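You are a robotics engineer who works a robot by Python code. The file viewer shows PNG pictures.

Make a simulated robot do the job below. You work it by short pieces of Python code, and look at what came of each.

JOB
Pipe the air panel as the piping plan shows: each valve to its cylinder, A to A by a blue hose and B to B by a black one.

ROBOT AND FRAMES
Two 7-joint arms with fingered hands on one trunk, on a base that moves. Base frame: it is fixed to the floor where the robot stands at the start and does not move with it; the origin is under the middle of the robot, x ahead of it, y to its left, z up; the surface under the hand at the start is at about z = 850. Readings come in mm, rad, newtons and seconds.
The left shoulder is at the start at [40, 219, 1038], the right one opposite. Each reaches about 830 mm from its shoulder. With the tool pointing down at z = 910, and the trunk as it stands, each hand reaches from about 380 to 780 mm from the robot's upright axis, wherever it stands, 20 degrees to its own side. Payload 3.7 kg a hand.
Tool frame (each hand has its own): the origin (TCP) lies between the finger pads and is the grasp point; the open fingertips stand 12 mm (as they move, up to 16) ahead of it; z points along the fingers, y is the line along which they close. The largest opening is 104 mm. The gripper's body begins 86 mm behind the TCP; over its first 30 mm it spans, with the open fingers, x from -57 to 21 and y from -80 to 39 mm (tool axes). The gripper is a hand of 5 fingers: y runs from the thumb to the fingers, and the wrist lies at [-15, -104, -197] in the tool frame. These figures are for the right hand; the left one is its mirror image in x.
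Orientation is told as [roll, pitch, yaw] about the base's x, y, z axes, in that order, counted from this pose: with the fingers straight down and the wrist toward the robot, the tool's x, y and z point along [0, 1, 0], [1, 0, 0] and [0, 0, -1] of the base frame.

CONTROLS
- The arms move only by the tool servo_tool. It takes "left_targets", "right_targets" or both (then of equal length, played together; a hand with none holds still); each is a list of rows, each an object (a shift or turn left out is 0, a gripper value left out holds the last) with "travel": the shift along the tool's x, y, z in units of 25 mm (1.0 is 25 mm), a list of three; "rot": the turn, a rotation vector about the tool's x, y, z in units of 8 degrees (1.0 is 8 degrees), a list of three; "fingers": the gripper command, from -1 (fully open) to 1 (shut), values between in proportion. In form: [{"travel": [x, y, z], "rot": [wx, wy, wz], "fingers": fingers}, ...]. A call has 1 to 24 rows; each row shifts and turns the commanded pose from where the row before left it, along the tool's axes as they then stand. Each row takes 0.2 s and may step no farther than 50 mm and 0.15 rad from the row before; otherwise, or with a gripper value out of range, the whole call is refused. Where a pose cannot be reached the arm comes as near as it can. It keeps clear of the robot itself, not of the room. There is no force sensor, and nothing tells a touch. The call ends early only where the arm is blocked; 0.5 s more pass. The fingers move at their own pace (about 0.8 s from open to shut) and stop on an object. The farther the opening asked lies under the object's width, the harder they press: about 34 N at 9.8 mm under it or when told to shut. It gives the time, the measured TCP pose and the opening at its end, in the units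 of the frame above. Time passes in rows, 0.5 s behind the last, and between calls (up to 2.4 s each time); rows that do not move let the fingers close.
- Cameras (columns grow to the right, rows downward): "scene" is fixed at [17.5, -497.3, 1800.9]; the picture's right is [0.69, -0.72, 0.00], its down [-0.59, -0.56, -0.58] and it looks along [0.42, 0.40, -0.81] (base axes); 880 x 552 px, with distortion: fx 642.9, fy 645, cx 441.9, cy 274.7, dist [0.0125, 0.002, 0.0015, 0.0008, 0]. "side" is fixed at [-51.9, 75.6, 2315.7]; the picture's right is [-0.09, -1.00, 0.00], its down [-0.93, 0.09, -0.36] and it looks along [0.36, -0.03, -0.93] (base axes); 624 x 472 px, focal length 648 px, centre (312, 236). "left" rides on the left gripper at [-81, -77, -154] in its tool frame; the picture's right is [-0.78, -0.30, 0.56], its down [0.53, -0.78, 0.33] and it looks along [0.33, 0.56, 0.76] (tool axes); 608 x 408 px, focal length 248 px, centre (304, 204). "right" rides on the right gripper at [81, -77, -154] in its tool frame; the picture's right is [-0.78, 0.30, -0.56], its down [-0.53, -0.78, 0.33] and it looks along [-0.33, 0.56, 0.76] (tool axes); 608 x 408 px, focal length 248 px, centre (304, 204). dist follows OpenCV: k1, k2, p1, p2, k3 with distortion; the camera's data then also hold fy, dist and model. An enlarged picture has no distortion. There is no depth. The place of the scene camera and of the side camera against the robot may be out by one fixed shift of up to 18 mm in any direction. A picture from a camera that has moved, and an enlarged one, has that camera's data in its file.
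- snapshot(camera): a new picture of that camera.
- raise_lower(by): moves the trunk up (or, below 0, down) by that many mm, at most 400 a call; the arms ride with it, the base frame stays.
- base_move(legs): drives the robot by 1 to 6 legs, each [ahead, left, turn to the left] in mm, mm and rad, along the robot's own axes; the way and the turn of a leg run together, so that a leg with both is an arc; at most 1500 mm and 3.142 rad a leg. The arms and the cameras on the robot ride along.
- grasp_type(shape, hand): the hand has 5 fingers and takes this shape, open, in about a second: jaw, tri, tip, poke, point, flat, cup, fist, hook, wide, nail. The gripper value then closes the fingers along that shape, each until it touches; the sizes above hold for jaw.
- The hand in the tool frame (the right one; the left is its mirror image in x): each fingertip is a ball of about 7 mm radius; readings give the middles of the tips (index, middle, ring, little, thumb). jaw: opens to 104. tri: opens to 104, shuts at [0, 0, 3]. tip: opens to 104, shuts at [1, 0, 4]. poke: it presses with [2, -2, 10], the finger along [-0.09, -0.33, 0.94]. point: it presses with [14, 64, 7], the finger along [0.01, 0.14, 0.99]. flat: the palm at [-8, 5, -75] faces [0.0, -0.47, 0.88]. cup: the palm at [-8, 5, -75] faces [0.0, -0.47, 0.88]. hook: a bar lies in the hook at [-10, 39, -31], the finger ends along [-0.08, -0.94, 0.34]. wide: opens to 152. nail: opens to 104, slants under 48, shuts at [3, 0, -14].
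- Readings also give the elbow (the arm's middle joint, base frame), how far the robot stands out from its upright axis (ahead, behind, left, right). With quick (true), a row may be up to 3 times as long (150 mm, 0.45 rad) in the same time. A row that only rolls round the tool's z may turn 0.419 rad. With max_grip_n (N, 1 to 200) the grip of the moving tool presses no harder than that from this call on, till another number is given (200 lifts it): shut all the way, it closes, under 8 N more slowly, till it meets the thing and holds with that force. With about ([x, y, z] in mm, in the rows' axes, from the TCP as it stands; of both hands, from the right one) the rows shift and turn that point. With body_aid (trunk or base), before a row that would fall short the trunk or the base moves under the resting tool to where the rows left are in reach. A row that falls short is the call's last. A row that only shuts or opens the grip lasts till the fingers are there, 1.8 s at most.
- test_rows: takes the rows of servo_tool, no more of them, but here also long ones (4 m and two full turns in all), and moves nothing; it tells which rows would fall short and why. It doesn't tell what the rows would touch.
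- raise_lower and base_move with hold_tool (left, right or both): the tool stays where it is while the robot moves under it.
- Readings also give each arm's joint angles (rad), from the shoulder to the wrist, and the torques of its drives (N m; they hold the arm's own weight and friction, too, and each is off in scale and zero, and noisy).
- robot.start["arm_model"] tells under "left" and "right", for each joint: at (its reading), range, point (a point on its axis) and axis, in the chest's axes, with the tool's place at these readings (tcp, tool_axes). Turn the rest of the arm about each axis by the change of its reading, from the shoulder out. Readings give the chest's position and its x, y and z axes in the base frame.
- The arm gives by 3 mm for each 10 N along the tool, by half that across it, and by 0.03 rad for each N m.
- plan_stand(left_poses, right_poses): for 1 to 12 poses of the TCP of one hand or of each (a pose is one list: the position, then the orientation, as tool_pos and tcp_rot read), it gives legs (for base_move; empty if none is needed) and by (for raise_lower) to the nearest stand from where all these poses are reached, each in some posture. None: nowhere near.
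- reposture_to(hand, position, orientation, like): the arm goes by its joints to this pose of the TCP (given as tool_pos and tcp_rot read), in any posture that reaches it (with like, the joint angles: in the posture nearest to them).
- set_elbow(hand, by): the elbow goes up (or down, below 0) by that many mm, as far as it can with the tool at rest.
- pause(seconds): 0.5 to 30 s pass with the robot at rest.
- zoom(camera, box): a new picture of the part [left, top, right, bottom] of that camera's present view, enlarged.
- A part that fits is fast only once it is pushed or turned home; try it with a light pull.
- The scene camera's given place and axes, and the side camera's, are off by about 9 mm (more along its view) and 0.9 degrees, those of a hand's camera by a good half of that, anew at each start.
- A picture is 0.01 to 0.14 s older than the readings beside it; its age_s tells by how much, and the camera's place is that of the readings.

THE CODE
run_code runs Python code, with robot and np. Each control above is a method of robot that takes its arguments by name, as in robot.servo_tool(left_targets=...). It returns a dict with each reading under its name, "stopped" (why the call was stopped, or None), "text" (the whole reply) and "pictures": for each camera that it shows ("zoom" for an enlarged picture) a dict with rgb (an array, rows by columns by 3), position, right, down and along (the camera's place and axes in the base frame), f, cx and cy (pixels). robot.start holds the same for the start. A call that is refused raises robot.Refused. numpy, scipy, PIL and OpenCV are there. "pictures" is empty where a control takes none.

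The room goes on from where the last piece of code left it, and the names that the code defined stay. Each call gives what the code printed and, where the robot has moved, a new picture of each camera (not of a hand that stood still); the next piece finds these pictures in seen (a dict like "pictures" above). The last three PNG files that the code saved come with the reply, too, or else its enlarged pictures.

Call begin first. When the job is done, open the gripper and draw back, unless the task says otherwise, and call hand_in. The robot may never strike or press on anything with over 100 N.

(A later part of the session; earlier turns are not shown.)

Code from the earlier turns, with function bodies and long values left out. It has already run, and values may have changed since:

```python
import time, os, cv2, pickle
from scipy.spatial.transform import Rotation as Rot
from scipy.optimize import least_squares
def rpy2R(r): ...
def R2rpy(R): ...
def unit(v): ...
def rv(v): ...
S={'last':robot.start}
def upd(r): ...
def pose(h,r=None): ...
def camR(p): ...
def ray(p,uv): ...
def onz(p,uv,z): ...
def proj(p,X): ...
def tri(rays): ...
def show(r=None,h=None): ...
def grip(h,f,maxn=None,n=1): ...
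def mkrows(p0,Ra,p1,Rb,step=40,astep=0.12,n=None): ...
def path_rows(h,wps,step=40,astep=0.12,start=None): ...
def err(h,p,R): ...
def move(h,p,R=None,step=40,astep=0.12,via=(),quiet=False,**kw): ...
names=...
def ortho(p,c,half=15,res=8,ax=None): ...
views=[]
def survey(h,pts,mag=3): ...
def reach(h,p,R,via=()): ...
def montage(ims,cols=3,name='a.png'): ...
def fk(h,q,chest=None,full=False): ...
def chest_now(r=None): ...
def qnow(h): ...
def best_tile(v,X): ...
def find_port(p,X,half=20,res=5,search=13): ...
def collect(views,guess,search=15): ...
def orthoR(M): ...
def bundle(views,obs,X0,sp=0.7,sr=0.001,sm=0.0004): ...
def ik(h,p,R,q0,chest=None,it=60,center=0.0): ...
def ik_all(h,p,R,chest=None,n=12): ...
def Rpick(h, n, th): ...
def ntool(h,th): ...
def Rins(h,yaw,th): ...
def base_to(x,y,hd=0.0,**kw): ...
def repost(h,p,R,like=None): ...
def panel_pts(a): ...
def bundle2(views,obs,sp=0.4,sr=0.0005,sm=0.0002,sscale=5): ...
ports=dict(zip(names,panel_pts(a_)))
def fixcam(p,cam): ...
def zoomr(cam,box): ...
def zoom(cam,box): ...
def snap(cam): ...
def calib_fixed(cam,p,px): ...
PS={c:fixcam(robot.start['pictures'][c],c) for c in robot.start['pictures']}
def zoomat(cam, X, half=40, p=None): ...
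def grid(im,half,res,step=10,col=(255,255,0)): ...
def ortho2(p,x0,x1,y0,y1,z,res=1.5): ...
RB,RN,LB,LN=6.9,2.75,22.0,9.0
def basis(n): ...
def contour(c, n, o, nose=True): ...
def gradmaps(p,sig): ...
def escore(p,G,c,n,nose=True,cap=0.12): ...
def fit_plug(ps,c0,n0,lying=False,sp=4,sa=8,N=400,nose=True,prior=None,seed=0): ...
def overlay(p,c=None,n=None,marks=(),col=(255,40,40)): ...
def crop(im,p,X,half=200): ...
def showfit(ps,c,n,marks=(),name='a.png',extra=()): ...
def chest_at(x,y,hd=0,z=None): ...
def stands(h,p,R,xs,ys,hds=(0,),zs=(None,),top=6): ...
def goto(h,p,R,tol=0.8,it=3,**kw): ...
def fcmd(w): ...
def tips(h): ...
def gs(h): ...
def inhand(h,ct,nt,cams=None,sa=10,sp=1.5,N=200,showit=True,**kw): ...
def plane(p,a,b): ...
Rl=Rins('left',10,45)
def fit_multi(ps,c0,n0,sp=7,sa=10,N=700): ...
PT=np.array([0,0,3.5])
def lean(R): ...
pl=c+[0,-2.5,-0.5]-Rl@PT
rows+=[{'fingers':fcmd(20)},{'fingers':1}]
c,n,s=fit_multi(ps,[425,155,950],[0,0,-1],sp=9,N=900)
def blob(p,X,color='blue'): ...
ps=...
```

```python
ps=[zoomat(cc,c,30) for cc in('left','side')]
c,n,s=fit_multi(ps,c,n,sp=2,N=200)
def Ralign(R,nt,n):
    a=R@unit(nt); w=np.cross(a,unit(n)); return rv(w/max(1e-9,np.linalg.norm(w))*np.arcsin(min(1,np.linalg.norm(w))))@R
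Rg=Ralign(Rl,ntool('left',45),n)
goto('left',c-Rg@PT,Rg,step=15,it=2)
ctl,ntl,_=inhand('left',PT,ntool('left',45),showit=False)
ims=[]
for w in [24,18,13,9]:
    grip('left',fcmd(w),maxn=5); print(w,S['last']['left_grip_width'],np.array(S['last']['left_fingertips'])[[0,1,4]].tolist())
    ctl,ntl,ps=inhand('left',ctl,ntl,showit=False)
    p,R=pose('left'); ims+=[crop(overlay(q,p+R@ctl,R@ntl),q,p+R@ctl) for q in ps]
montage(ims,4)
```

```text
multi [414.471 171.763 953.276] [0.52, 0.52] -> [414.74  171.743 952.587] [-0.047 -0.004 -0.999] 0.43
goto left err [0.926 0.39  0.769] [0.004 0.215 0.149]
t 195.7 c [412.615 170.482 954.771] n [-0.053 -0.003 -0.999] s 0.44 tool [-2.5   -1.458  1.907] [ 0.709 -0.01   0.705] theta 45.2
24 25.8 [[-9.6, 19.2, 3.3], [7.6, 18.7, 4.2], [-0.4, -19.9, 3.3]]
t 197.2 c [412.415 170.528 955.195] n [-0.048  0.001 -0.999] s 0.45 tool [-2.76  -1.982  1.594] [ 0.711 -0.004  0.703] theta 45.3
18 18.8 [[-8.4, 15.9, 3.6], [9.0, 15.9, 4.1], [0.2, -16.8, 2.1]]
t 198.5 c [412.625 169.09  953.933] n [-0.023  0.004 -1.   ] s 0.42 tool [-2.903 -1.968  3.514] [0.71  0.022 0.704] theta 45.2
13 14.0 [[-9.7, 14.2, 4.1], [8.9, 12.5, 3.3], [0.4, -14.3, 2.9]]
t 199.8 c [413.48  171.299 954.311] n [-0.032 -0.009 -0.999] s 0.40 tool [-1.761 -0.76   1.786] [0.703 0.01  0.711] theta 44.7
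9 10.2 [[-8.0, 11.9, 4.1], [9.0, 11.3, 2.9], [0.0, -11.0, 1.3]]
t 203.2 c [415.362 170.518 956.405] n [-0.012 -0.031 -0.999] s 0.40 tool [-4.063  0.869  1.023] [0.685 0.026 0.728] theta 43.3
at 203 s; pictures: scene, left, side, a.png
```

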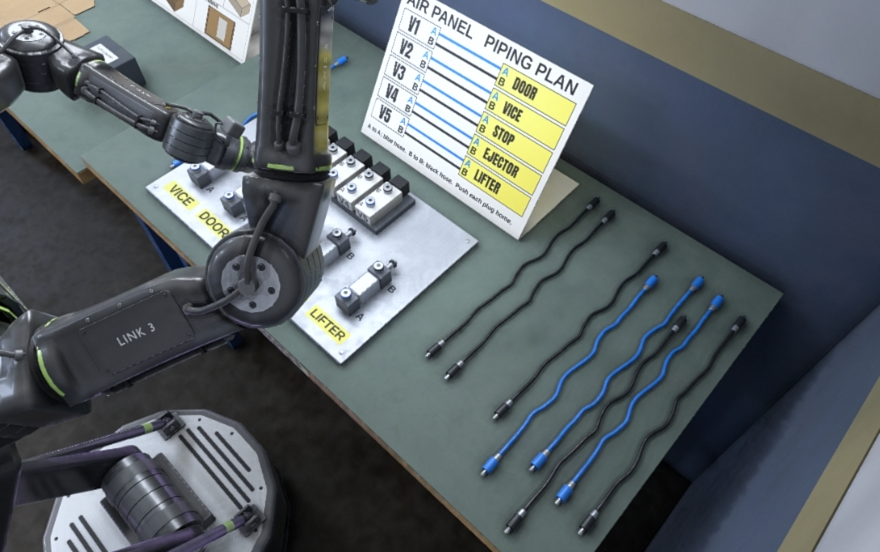

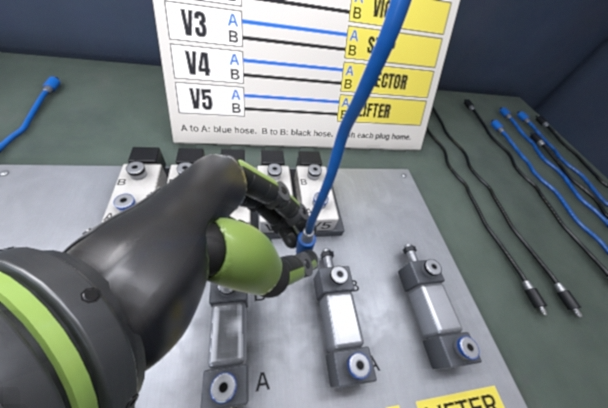

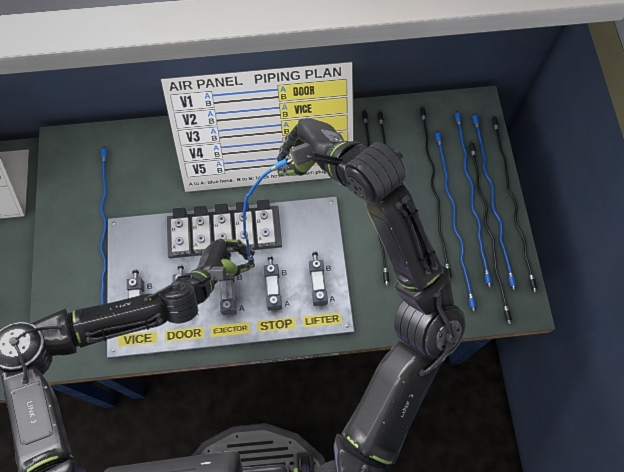

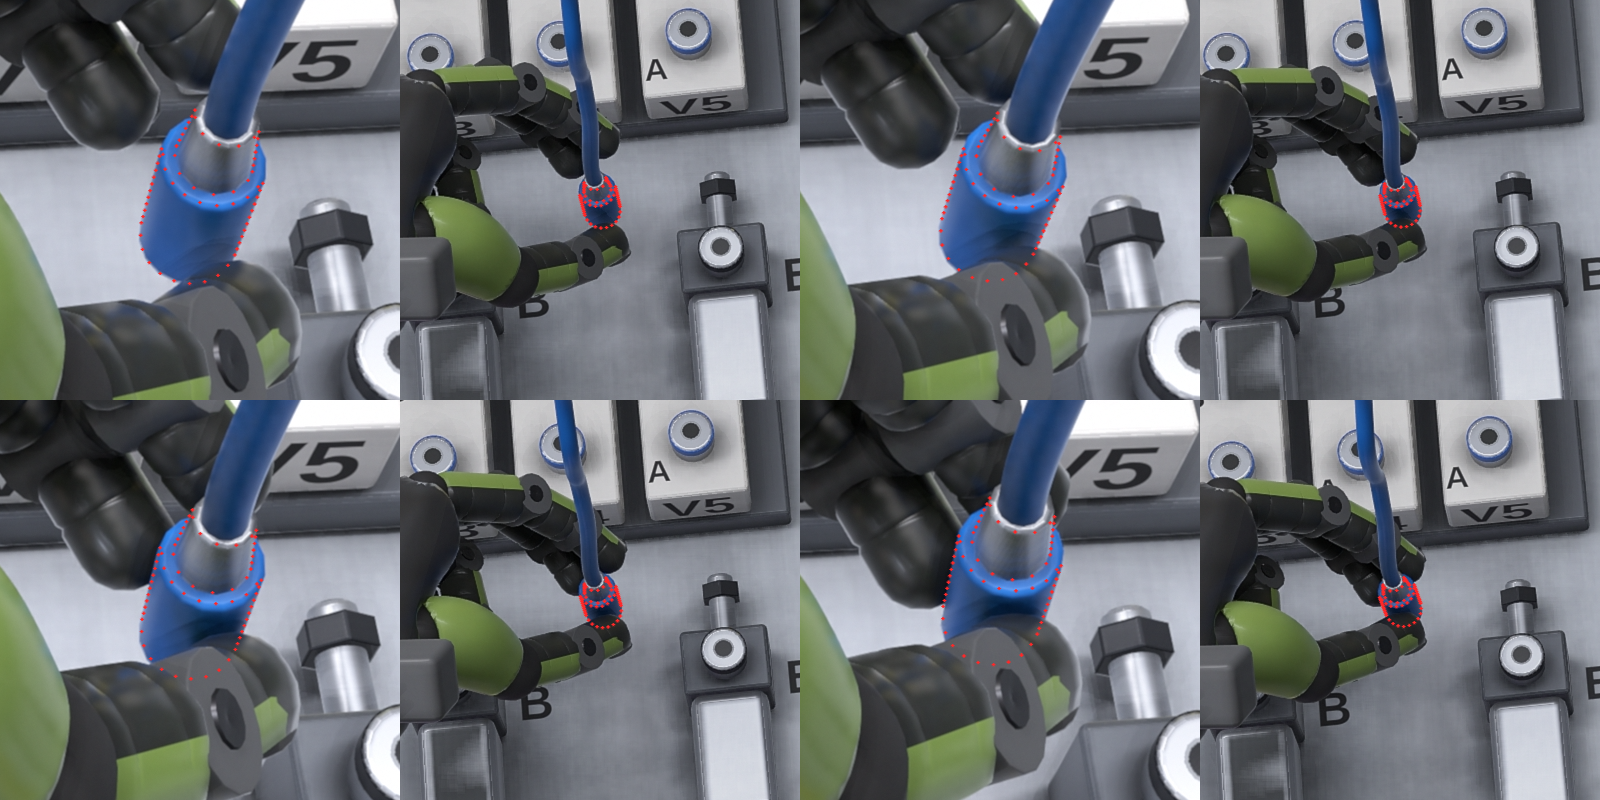

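```python
ims=[]
for mx in [7,12,12]:
    grip('left',1,maxn=mx); print(mx,S['last']['left_grip_width'],np.array(S['last']['left_fingertips'])[[0,1,4]].tolist())
    ctl,ntl,ps=inhand('left',ctl,ntl,showit=False)
    p,R=pose('left'); ims+=[crop(overlay(q,p+R@ctl,R@ntl),q,p+R@ctl) for q in ps]
upd(robot.pause(seconds=5)); print(S['last']['left_grip_width'],np.array(S['last']['left_fingertips'])[[0,1,4]].tolist())
ctl,ntl,ps=inhand('left',ctl,ntl,showit=False)
p,R=pose('left'); ims+=[crop(overlay(q,p+R@ctl,R@ntl),q,p+R@ctl) for q in ps]
montage(ims,4)
```

```text
7 8.0 [[-9.4, 12.0, 3.7], [9.2, 10.3, 4.3], [0.3, -11.2, 2.6]]
t 204.1 c [415.071 170.369 956.348] n [ 0.004 -0.042 -0.999] s 0.41 tool [-4.082  0.559  1.141] [0.675 0.04  0.736] theta 42.5
12 7.4 [[-9.5, 10.7, 4.3], [9.2, 10.3, 4.3], [-0.3, -10.5, 2.8]]
t 205.5 c [415.288 170.268 956.746] n [-0.012 -0.06  -0.998] s 0.40 tool [-4.465  0.738  0.95 ] [0.665 0.021 0.747] theta 41.7
12 6.2 [[-9.5, 10.7, 4.3], [8.0, 9.6, 3.5], [-0.3, -10.5, 2.8]]
t 205.8 c [415.693 170.052 957.466] n [ 0.021 -0.085 -0.996] s 0.39 tool [-5.187  1.061  0.626] [0.64  0.049 0.767] theta 39.8
6.2 [[-9.5, 10.7, 4.3], [8.0, 9.6, 3.5], [-0.1, -11.4, 3.1]]
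t 211.1 c [415.092 169.938 956.718] n [-0.003 -0.074 -0.997] s 0.40 tool [-4.646  0.483  1.181] [0.652 0.027 0.757] theta 40.7
at 211 s; pictures: scene, left, side, a.png
```

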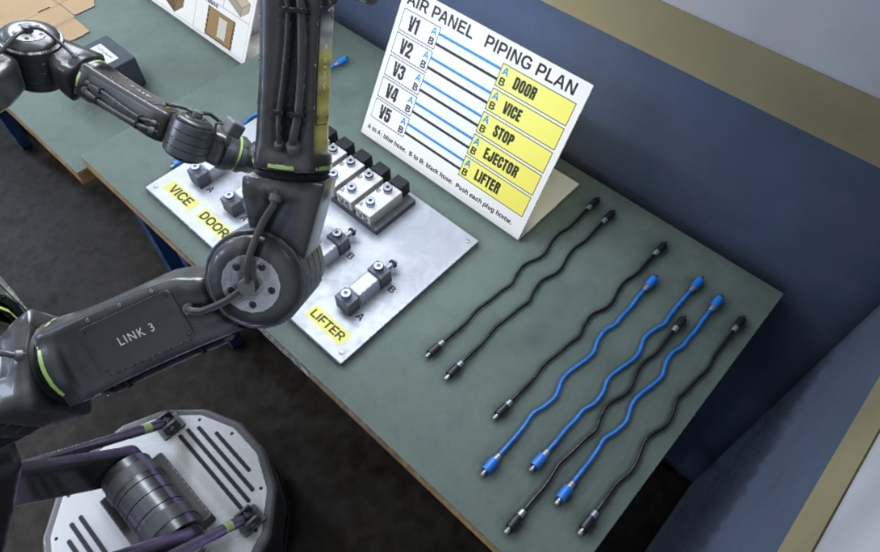

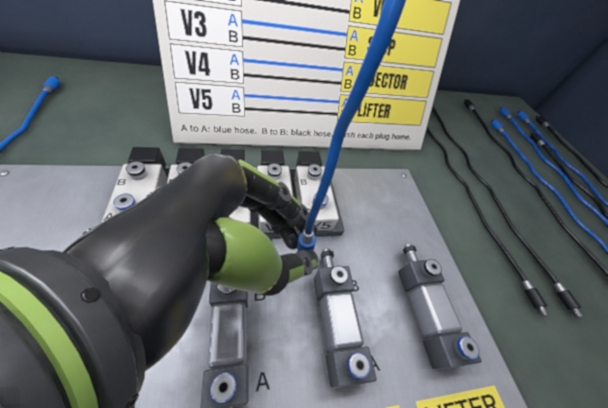

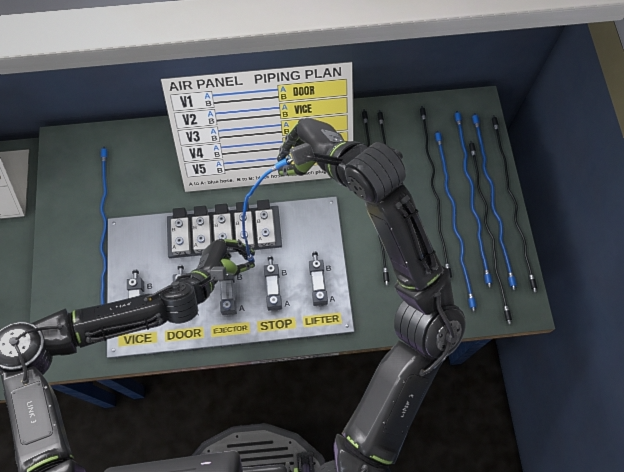

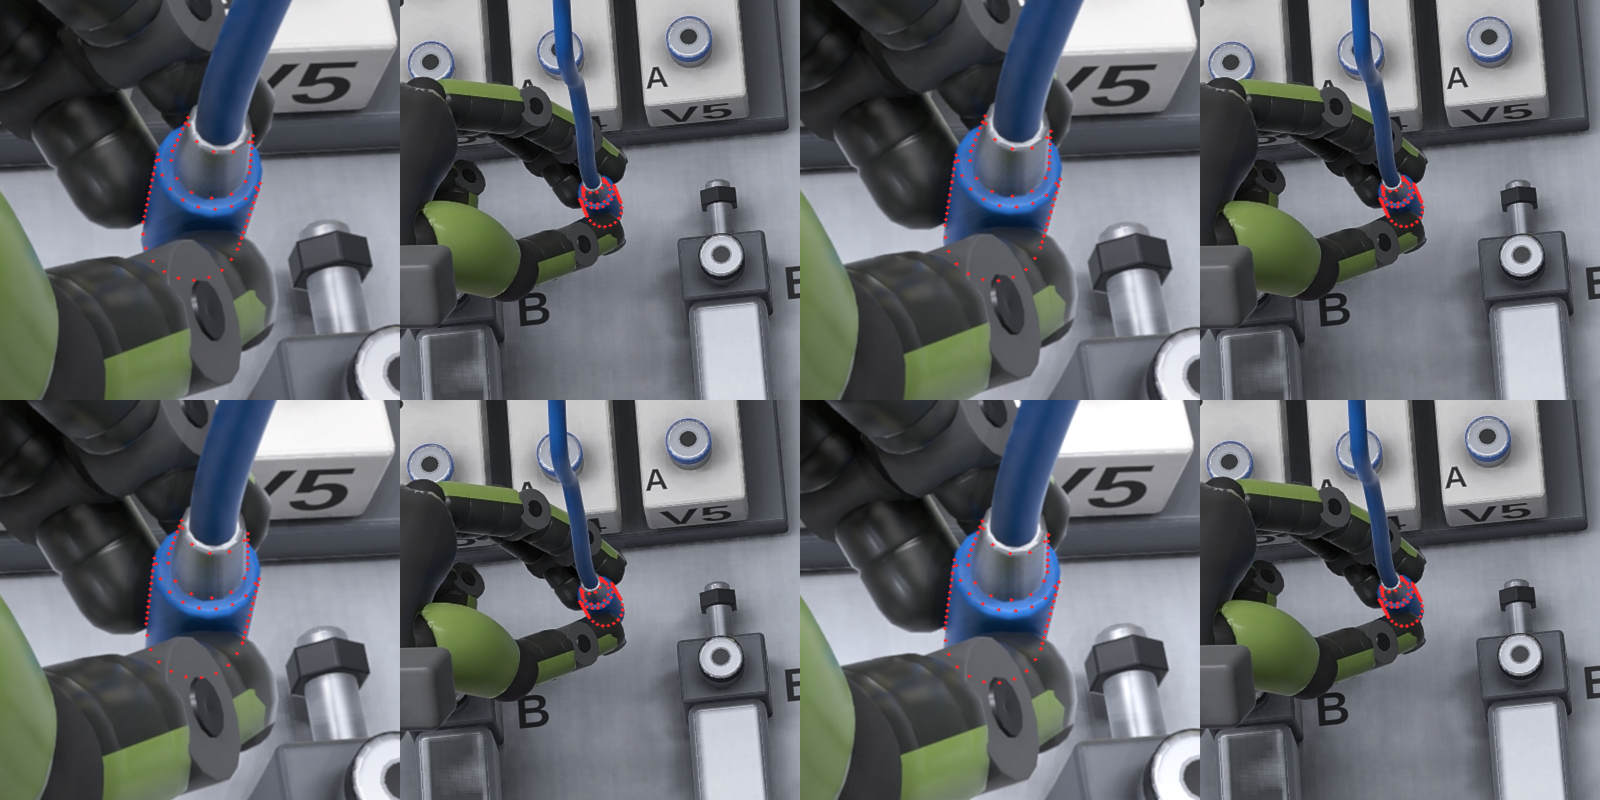

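```python
filled=set()
def camcorr(cam,p=None,verbose=False,maxn=8):
    # correction (dp,dR) of a hand camera's pose from the empty ports in view
    p=p or snap(cam); obs=[]
    cand=[]
    for nme in names:
        if nme in filled: continue
        g=ports[nme]; dep=(g-p['position'])@p['along']
        if dep<60: continue
        u=proj(p,g); d=unit(g-p['position'])
        if 12<u[0]<596 and 12<u[1]<396 and d[2]<-0.35: cand.append((np.linalg.norm(g-p['position']),nme))
    for _,nme in sorted(cand):
        g=ports[nme]
        if find_port(p,g,half=12,search=3.5)[1]<0.6: continue
        t=zoomat(cam,g,25,p); Y,s=find_port(t,g,half=12,search=3.5)
        if s>0.9: obs.append((g,unit(Y-t['position'])))
        if len(obs)>=maxn: break
    if not obs: return np.zeros(3),np.eye(3),0
    def f(x):
        Rr=rv(x[3:]/1000); e=[np.cross(unit(g-p['position']-x[:3]),Rr@d)/0.0002 for g,d in obs]
        return np.r_[np.ravel(e),x[:3]/0.6,x[3:]/1.2]
    s=least_squares(f,np.zeros(6),loss='soft_l1',f_scale=2)
    if verbose: print('camcorr',cam,len(obs),s.x,'cost %.1f'%s.cost)
    return s.x[:3],rv(s.x[3:]/1000),len(obs)
def applycorr(p,cr):
    q=dict(p); q['position']=p['position']+cr[0]; q['right'],q['down'],q['along']=(cr[1]@camR(p)).T; return q
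# camera in the tool frame (mean over the survey)
CT={}
for h in('left','right'):
    vs=[v for v in views if v['h']==h]
    CT[h]=(np.mean([v['R'].T@(v['ffull']['position']-v['p']) for v in vs],0),orthoR(np.mean([v['R'].T@camR(v['ffull']) for v in vs],0))); print(h,CT[h][0])
def tcp_from_cam(h,p):
    R=camR(p)@CT[h][1].T; return p['position']-R@CT[h][0],R
def truepose(h,verbose=False):
    p=snap(h); cr=camcorr(h,p,verbose); return tcp_from_cam(h,applycorr(p,cr))+(cr,)
grip('left',fcmd(20),maxn=5)
p0,Rt0,_=truepose('left',True); print(p0,pose('left')[0])
for d in [[0,0,6],[0,0,0],[1,0,0],[1,0,0],[-1,0,0],[-1,0,0],[0,1,0],[0,1,0],[0,-1,0],[0,-1,0]]:
    R=pose('left')[1]; upd(robot.servo_tool(left_targets=[{'travel':[float(x) for x in R.T@d/25]}]))
    p1,Rt1,_=truepose('left'); print(d,'true step',p1-p0,np.degrees(Rot.from_matrix(Rt1@Rt0.T).as_rotvec()),'read-true',pose('left')[0]-p1); p0,Rt0=p1,Rt1
```

```text
left [ -85.855  -82.97  -157.726]
right [  82.156  -74.104 -151.439]
camcorr left 8 [ 0.108  0.627 -0.411  0.229  0.098  0.703] cost 1.4
[413.973 174.016 955.607] [413.8 173.9 954.3]
[0, 0, 6] true step [0.895 0.228 5.63 ] [0.003 0.002 0.008] read-true [-0.368 -0.745  0.864]
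[0, 0, 0] true step [-0.097 -0.006  0.375] [-0.019 -0.02  -0.003] read-true [-0.271 -0.839  0.989]
[1, 0, 0] true step [ 1.207  0.472 -0.086] [0.001 0.012 0.015] read-true [-1.077  0.29  -0.325]
[1, 0, 0] true step [0.577 0.219 0.702] [0.019 0.018 0.015] read-true [-1.255 -0.23   1.273]
[-1, 0, 0] true step [ 0.044 -0.147  0.149] [-0.007 -0.01  -0.016] read-true [-1.299 -0.182  1.224]
[-1, 0, 0] true step [-1.787 -0.479 -0.84 ] [-0.003  0.006 -0.057] read-true [-0.112  0.096 -0.036]
[0, 1, 0] true step [0.121 0.099 0.125] [-0.005 -0.001  0.03 ] read-true [-0.133  0.098 -0.061]
[0, 1, 0] true step [ 0.608  1.407 -0.087] [ 0.017 -0.017  0.006] read-true [-0.341 -0.41   0.126]
[0, -1, 0] true step [-0.338 -0.636 -0.226] [-0.016 -0.001  0.002] read-true [-0.303  0.627  1.052]
[0, -1, 0] true step [-0.24  -0.733 -0.156] [-0.018 -0.03  -0.005] read-true [-0.462 -1.04   0.309]
at 217 s; pictures: scene, left, side, 585_zoom.png, 586_zoom.png, 587_zoom.png
```

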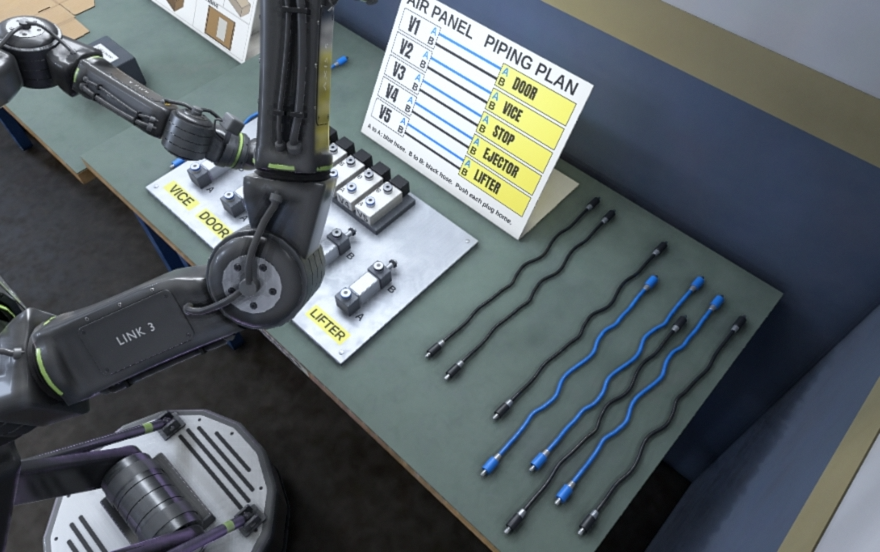

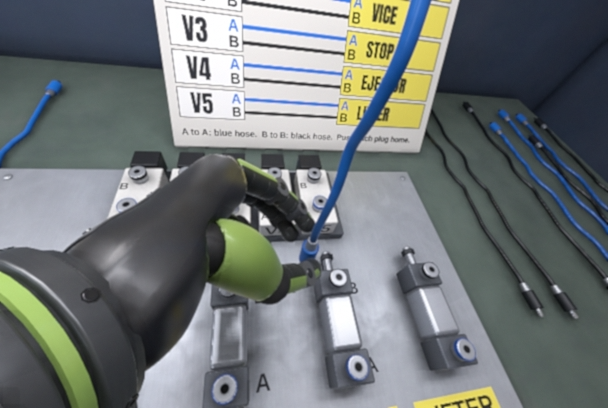

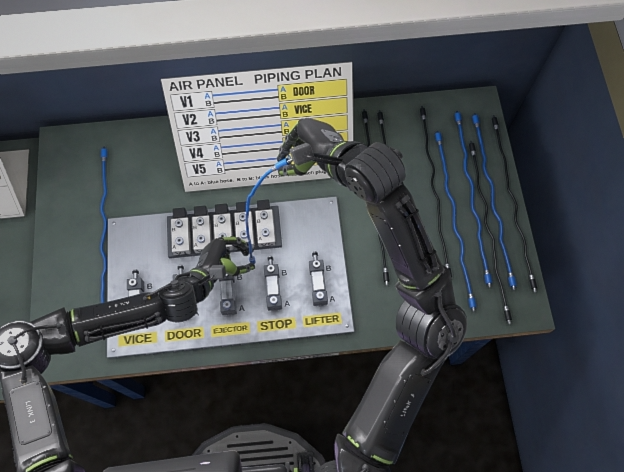

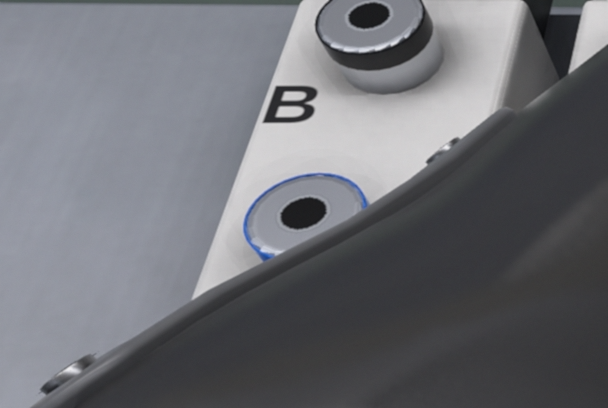

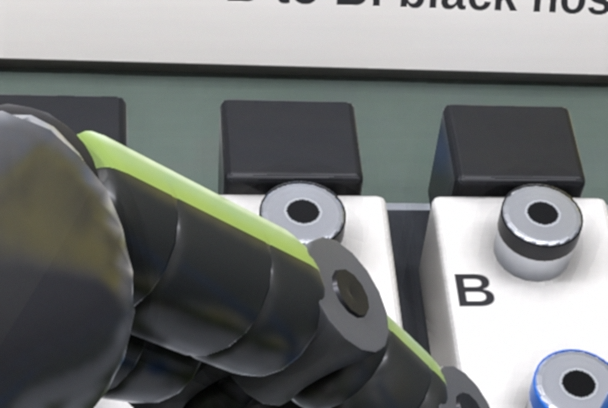

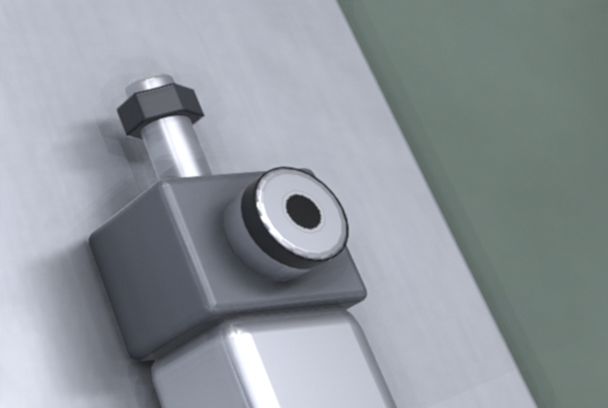

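```python
Z0={'travel':[0,0,0]}
def run(rows,**kw):
    n=max(len(v) for v in rows.values())
    rows={h:v+[Z0]*(n-len(v)) for h,v in rows.items()}
    k=int(np.ceil(n/24)); m=int(np.ceil(n/k))
    for i in range(0,n,m):
        r=upd(robot.servo_tool(**{h+'_targets':v[i:i+m] for h,v in rows.items()},**kw))
        if r['stopped']: break
    return r
def move(h,p,R=None,step=40,astep=0.12,via=(),quiet=False,settle=2,**kw):
    if R is None: R=pose(h)[1]
    r=run({h:path_rows(h,list(via)+[(p,R)],step,astep)+[Z0]*settle},**kw)
    if not quiet: print('move',h,'err',*err(h,p,R))
    return r
def nudge(h,d,w=None,about=None,step=10,settle=2,**kw):
    p,R=pose(h); Q=np.eye(3) if w is None else rv(w); a=p if about is None else np.array(about)
    return move(h,a+Q@(p-a)+d,Q@R,step=step,quiet=True,settle=settle,**kw)
def measure(h,ct,nt,cams=None,sa=8,sp=1.5,N=200,showit=True,marks=(),corr=True,**kw):
    pH=snap(h); cr=camcorr(h,pH,maxn=5) if corr else (np.zeros(3),np.eye(3),0); p,R=tcp_from_cam(h,applycorr(pH,cr))
    c0=p+R@ct; n0=R@unit(nt); ps=[]
    for cam in (cams or (h,'side')):
        if cam==h: ps.append(applycorr(zoomat(cam,c0,25,pH),cr))
        elif cam in('left','right'):
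            q=snap(cam); ps.append(applycorr(zoomat(cam,c0,25,q),camcorr(cam,q,maxn=5)))
        else: ps.append(zoomat(cam,c0,25,PS[cam]))
    c,n,s=fit_plug(ps,c0,n0,sp=sp,sa=sa,N=N,**kw); ct,nt=R.T@(c-p),R.T@n
    print('t',S['last']['time'],'c',c,'n',n,'s %.2f'%s,'ports',cr[2],'tool',ct,nt,'th %.1f'%np.degrees(np.arctan2(nt[0]*(-1 if h=='right' else 1),nt[2])))
    if showit: showfit(ps,c,n,marks)
    return dict(c=c,n=n,ct=ct,nt=nt,ps=ps,s=s,p=p,R=R)
m=measure('left',[0,0,4],ntool('left',45),sp=3,N=400,showit=False)
tgt=PT+1.0*m['nt']; nudge('left',m['R']@(m['ct']-tgt))
m=measure('left',tgt,m['nt'],sp=2,N=300,showit=False)
grip('left',1,maxn=5); grip('left',1,maxn=7); grip('left',1,maxn=12,n=2);print(S['last']['left_grip_width'],np.array(S['last']['left_fingertips'])[[0,1,4]].tolist())
m=measure('left',m['ct'],m['nt'],sp=2,N=300)
```

```text
t 217.1 c [414.317 167.453 951.216] n [-0.029 -0.008 -1.   ] s 0.39 ports 5 tool [ 2.248 -1.417 11.892] [0.704 0.012 0.71 ] th 44.7
t 217.8 c [413.793 167.366 951.318] n [-0.042  0.004 -0.999] s 0.45 ports 5 tool [ 1.274 -0.751  2.278] [0.713 0.002 0.701] th 45.5
6.4 [[-7.6, 7.8, 3.5], [10.3, 10.5, 4.5], [1.0, -9.3, 2.9]]
t 220.6 c [416.402 169.164 952.213] n [ 0.    -0.294 -0.956] s 0.34 ports 5 tool [1.426 1.96  1.105] [ 0.47  -0.01   0.883] th 28.0
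at 223 s; pictures: scene, left, side, a.png
```

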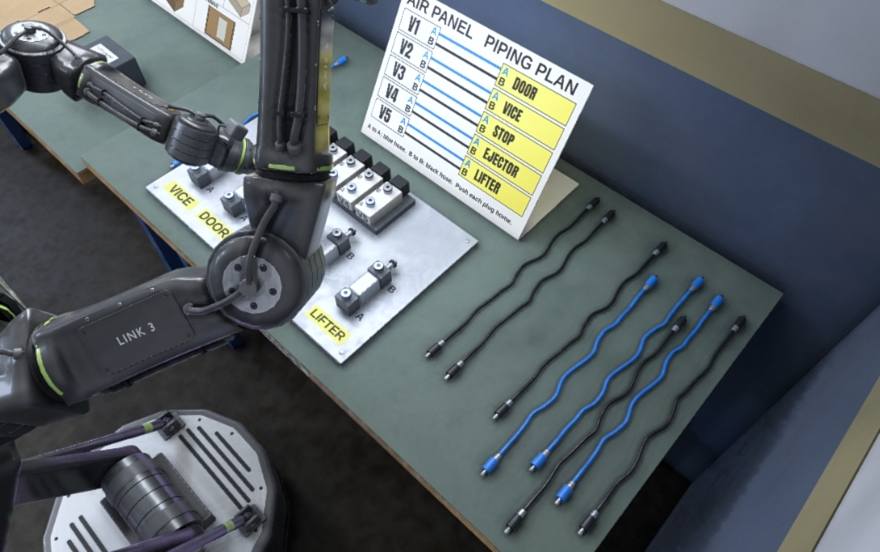

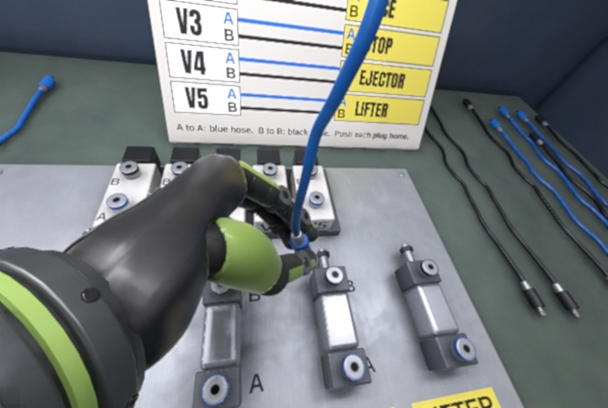

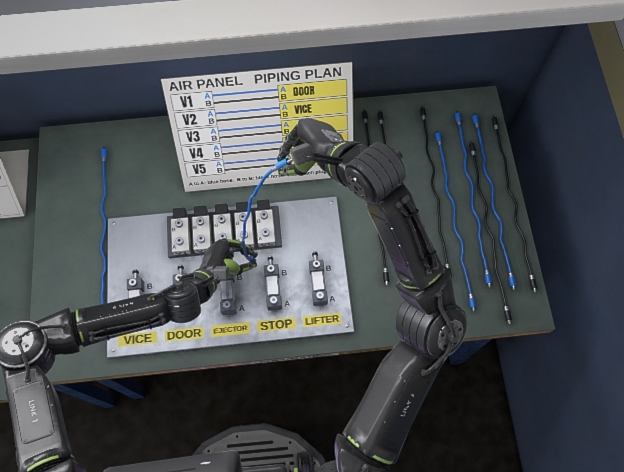

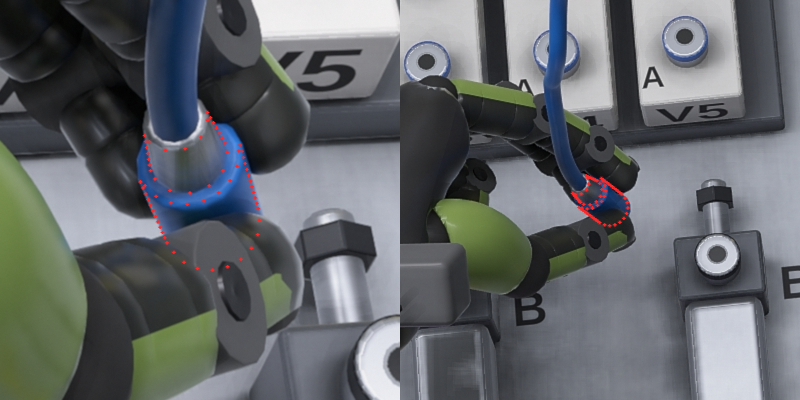

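```python
for k in range(2):
    upd(robot.pause(seconds=5)); print(S['last']['left_grip_width'],np.array(S['last']['left_fingertips'])[[0,1,4]].tolist())
    m=measure('left',m['ct'],m['nt'],sp=1.5,N=200)
```

```text
6.3 [[-9.0, 6.4, 3.7], [10.4, 9.8, 3.1], [0.5, -9.7, 1.8]]
t 230.2 c [415.73  169.407 952.843] n [-0.048 -0.369 -0.928] s 0.35 ports 5 tool [1.246 1.284 0.43 ] [ 0.404 -0.071  0.912] th 23.9
4.9 [[-8.3, 7.6, 3.6], [10.4, 9.8, 3.1], [1.1, -9.9, 3.1]]
t 236.8 c [415.902 169.252 952.988] n [-0.026 -0.37  -0.929] s 0.34 ports 5 tool [0.998 1.46  0.484] [ 0.402 -0.05   0.914] th 23.7
at 237 s; pictures: scene, side, a.png
```

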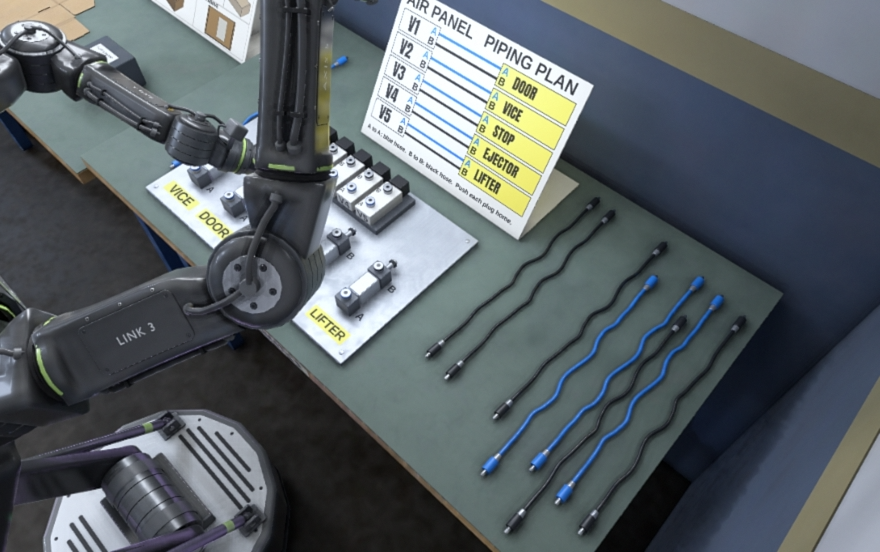

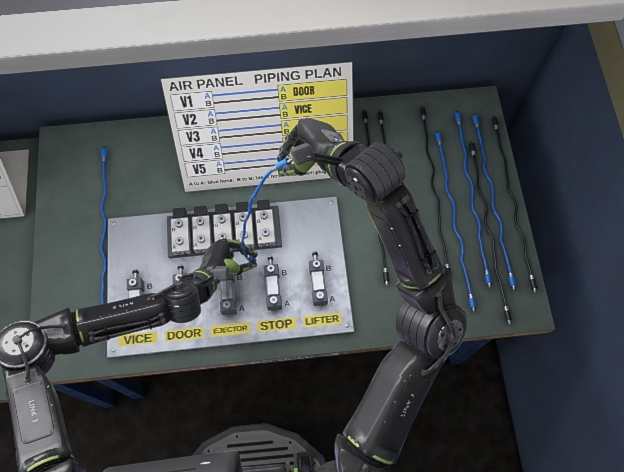

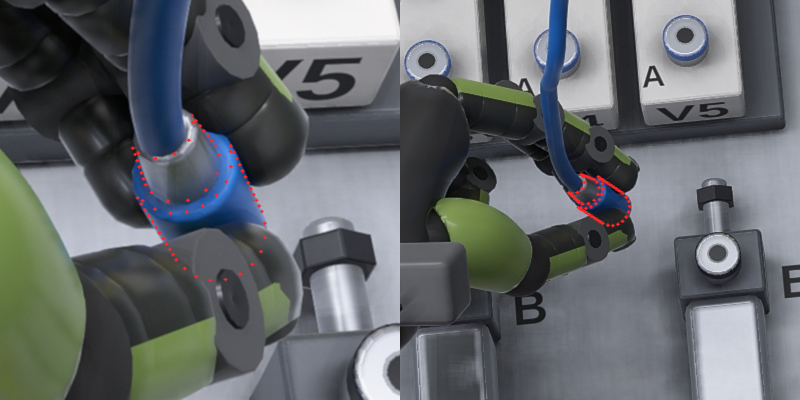

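```python
def move2(tl,tr,step=25,astep=0.1,settle=2,**kw):
    (pa,Ra),(pb,Rb)=pose('left'),pose('right')
    def need(p,R,t): return max(np.linalg.norm(np.array(t[0])-p)/step,Rot.from_matrix(R.T@t[1]).magnitude()/astep)
    n=max(1,int(np.ceil(max(need(pa,Ra,tl),need(pb,Rb,tr)))))
    rows={'left':mkrows(pa,Ra,*tl,n=n)+[Z0]*settle,'right':mkrows(pb,Rb,*tr,n=n)+[Z0]*settle}
    if n<=22:
        t=robot.test_rows(left_targets=rows['left'],right_targets=rows['right'])['text']
        if 'fall short' in t: print(t); raise Exception('short')
    r=run(rows,**kw); print('move2 err',err('left',*tl)[0],err('right',*tr)[0]); return r
DN=np.array([0,0,-1.])
def over(m,port,gap,R=None):
    # tool pose with the plug upright and its nose tip gap mm over the port
    R=Ralign(m['R'] if R is None else R,m['nt'],DN); return ports[port]+[0,0,gap+LN+LB/2]-R@m['ct'],R
tl=over(m,'DOORA',25); pr,Rr=pose('right'); d=tl[0]-pose('left')[0]
move2(tl,(pr+d+[0,30,-15],Rr))
m=measure('left',m['ct'],m['nt'],cams=('left','side','scene'),marks=[ports['DOORA']]); show()
```

```text
move2 err [ 0.84  -0.657 -2.419] [-0.46   0.343 -0.919]
t 240.1 c [330.388 339.841 952.969] n [ 0.084 -0.009 -0.996] s 0.28 ports 5 tool [ 1.387  2.753 -0.83 ] [0.385 0.036 0.922] th 22.7
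left pos [327.3, 337.6, 952.4] rot [-0.417, -0.045, 0.175] w 6.2 q [1.613, 0.815, -1.859, 2.244, 0.621, -1.115, 2.033] elb [141.3, 689.8, 1190.1]
right pos [343.7, 278.0, 1351.0] rot [0.601, -0.006, -0.002] w 7.9 q [1.974, 0.363, -1.005, 1.51, 1.449, -1.567, 1.417] elb [181.2, -62.5, 1313.8]
t 240.1 base [-129.3, 250.3, -0.003] trunk [-424.0, 47.0] chest [-127.7, 254.3, 1183.6]
at 240 s; pictures: scene, right, left, side, a.png
```

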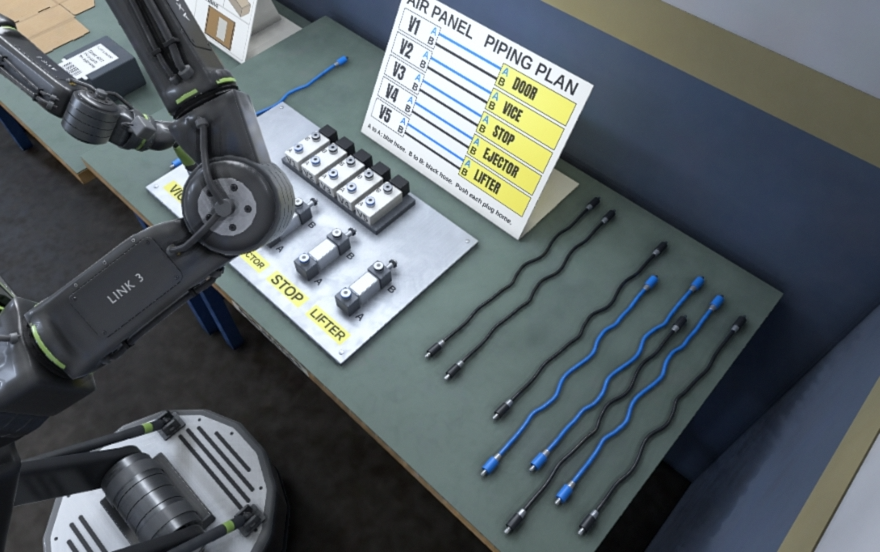

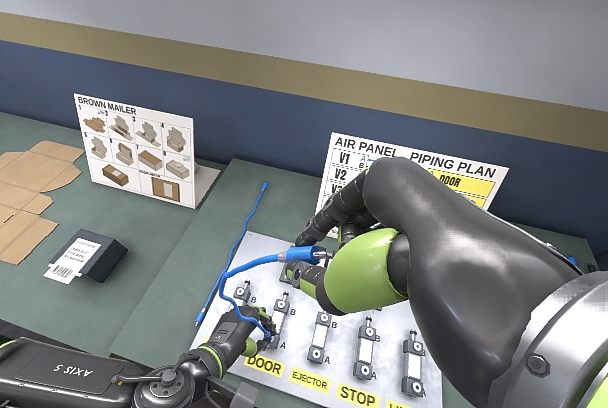

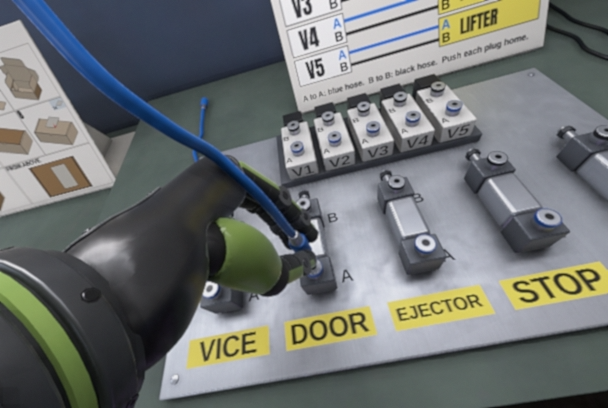

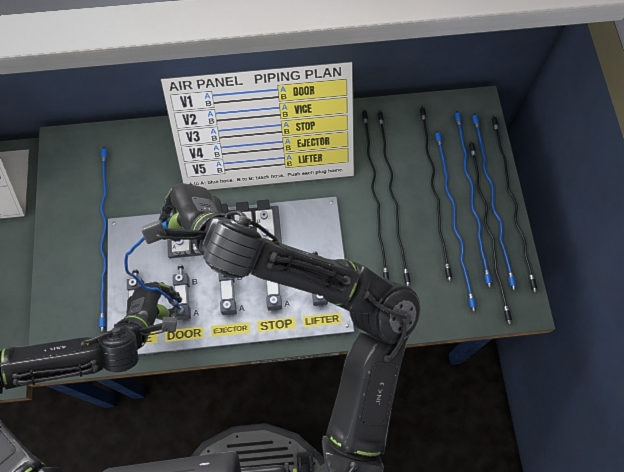

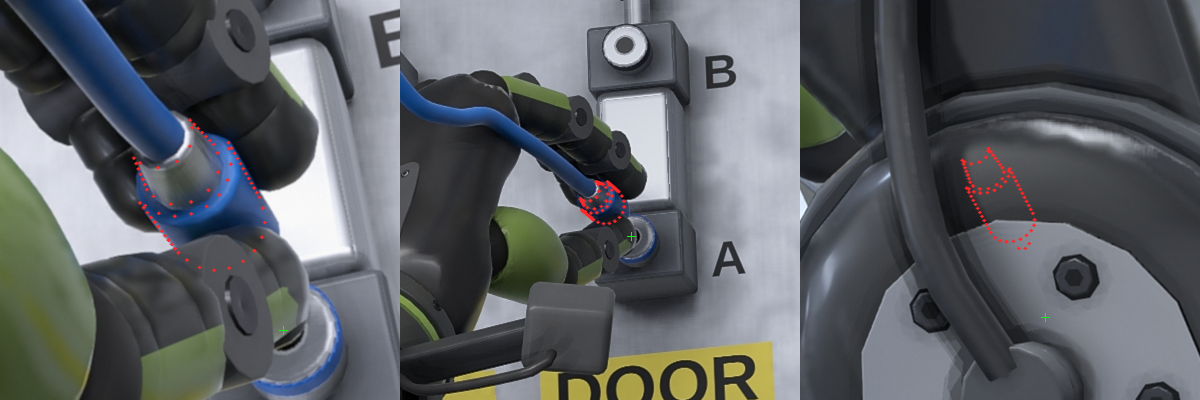

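```python
ml=m
grip('right',1,maxn=12)
wps=[([400,110,1220],Rins('right',10,40)),([420,100,1010],Rins('right',20,45))]
print(reach('right',*wps[-1],via=wps[:-1]))
move('right',*wps[0],step=20); i1=snap('side')['rgb']; i2=snap('right')['rgb']
move('right',*wps[1],step=20); gs('right'); show()
upd(robot.pause(seconds=4))
montage([i1,i2])
```

```text
(True, 'every row is in reach\nright fingertips at the last pose, as now bent (base frame): [[428.0, 108.0, 1008.0], [434.0, 57.0, 1045.0], [438.0, 40.0, 1038.0], [441.0, 28.0, 1033.0], [407.0, 99.0, 1008.0]]')
move right err [-0.5 -2.1  0. ] [0.11  0.077 0.145]
move right err [1.8 0.2 1.1] [ 0.222 -0.041  0.004]
w 7.9 tips [1.1, 11.3, 4.7] [0.1, -12.6, 2.6] pos [418.2, 99.8, 1008.9]
left pos [328.3, 336.5, 951.6] rot [-0.419, -0.047, 0.174] w 6.2 q [1.606, 0.813, -1.861, 2.243, 0.613, -1.114, 2.037] elb [141.0, 689.2, 1191.7]
right pos [418.2, 99.8, 1008.9] rot [0.782, 0.002, 0.349] w 7.9 q [1.019, 0.846, -0.871, 1.503, 1.784, -1.016, 0.298] elb [103.7, -192.8, 1083.0]
t 247.3 base [-129.3, 250.3, -0.003] trunk [-424.0, 47.0] chest [-126.8, 255.2, 1188.8]
at 251 s; pictures: scene, right, side, a.png
```

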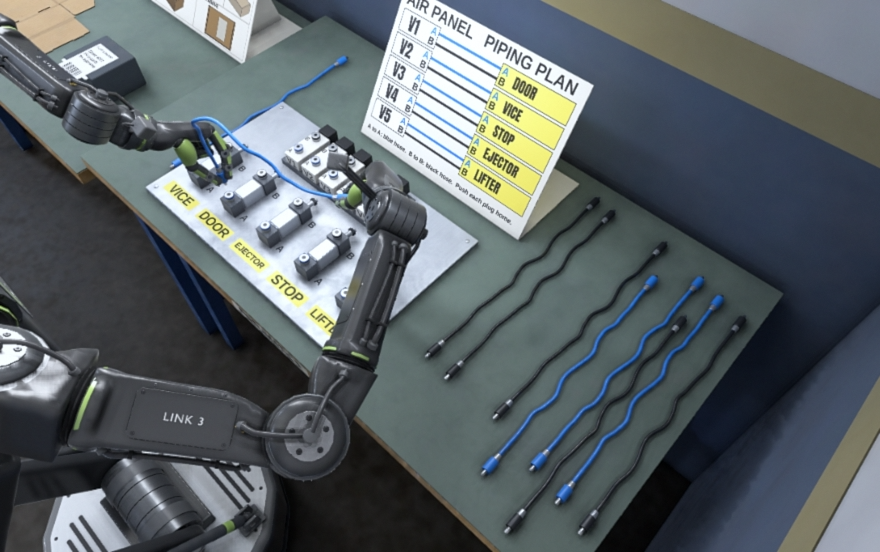

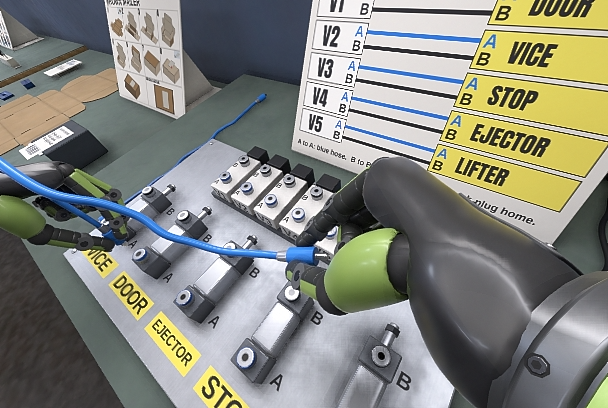

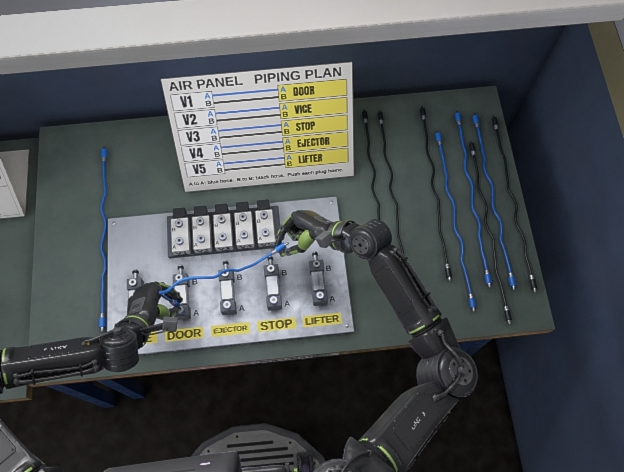

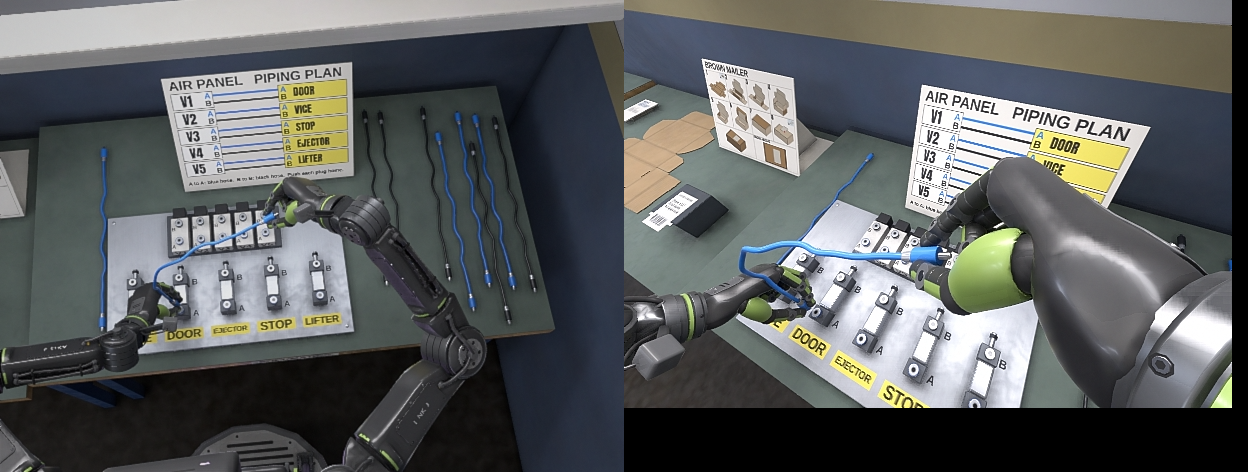

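```python
ml=measure('left',ml['ct'],ml['nt'],cams=('left','side','scene','right'),marks=[ports['DOORA']],sp=2,N=400)
```

```text
t 251.3 c [330.201 338.513 949.693] n [ 0.016 -0.142 -0.99 ] s 0.34 ports 5 tool [2.537 2.282 2.215] [ 0.271 -0.054  0.961] th 15.8
at 251 s; pictures: a.png
```

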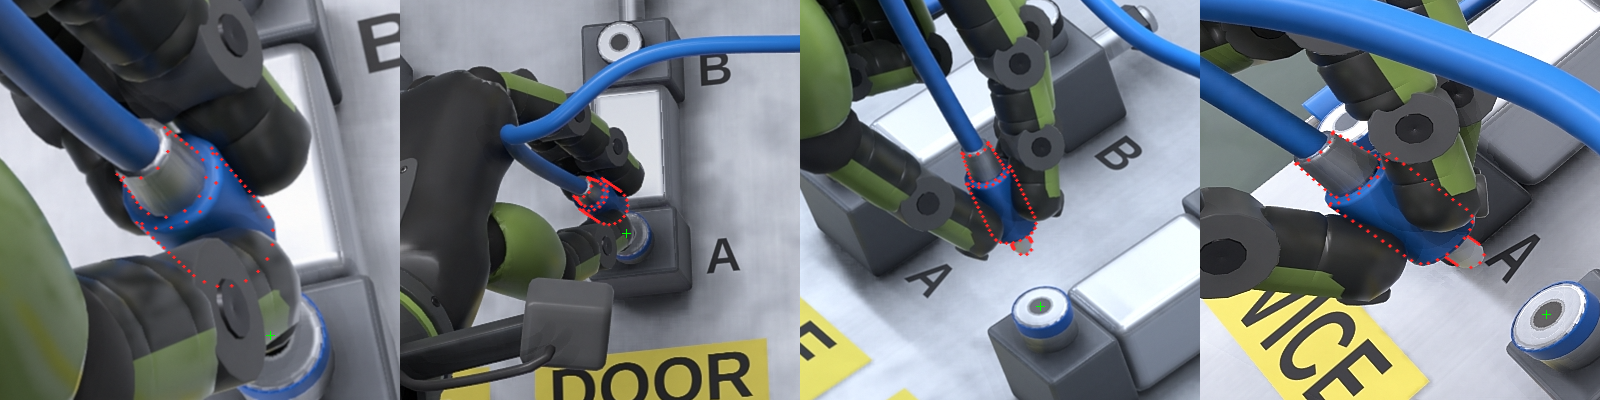

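```python
def nose(m): return m['c']+m['n']*(LB/2+LN)
def align(h,m,port,gap,gain=1.0,rot=True):
    w=np.cross(m['n'],DN)*(1 if rot else 0); tip=nose(m); d=(ports[port]+[0,0,gap]-tip)*gain
    off=pose(h)[0]-m['p']
    nudge(h,d,w,about=tip+off)
def rep(m,port): 
    print('   nose-port',nose(m)-ports[port],'tilt %.1f'%np.degrees(np.arccos(-m['n'][2])))
C4=('left','side','scene','right')
for gap in(8,3):
    align('left',ml,'DOORA',gap)
    ml=measure('left',ml['ct'],ml['nt'],cams=C4,marks=[ports['DOORA']],sp=1,sa=4,N=100); rep(ml,'DOORA')
print(S['last']['left_joint torques'])
```

```text
t 253.1 c [329.368 339.392 931.073] n [ 0.01  -0.007 -1.   ] s 0.28 ports 5 tool [2.563 2.113 2.301] [ 0.26  -0.046  0.964] th 15.1
   nose-port [0.082 1.349 6.863] tilt 0.7
t 254.0 c [329.467 337.519 927.418] n [ 0.001 -0.017 -1.   ] s 0.30 ports 5 tool [2.545 2.1   2.111] [ 0.244 -0.052  0.968] th 14.2
   nose-port [-0.014 -0.73   3.21 ] tilt 1.0
[12.8, -0.77, 4.0, 2.46, -0.53, 0.5, 0.13]
at 256 s; pictures: scene, left, side, a.png
```

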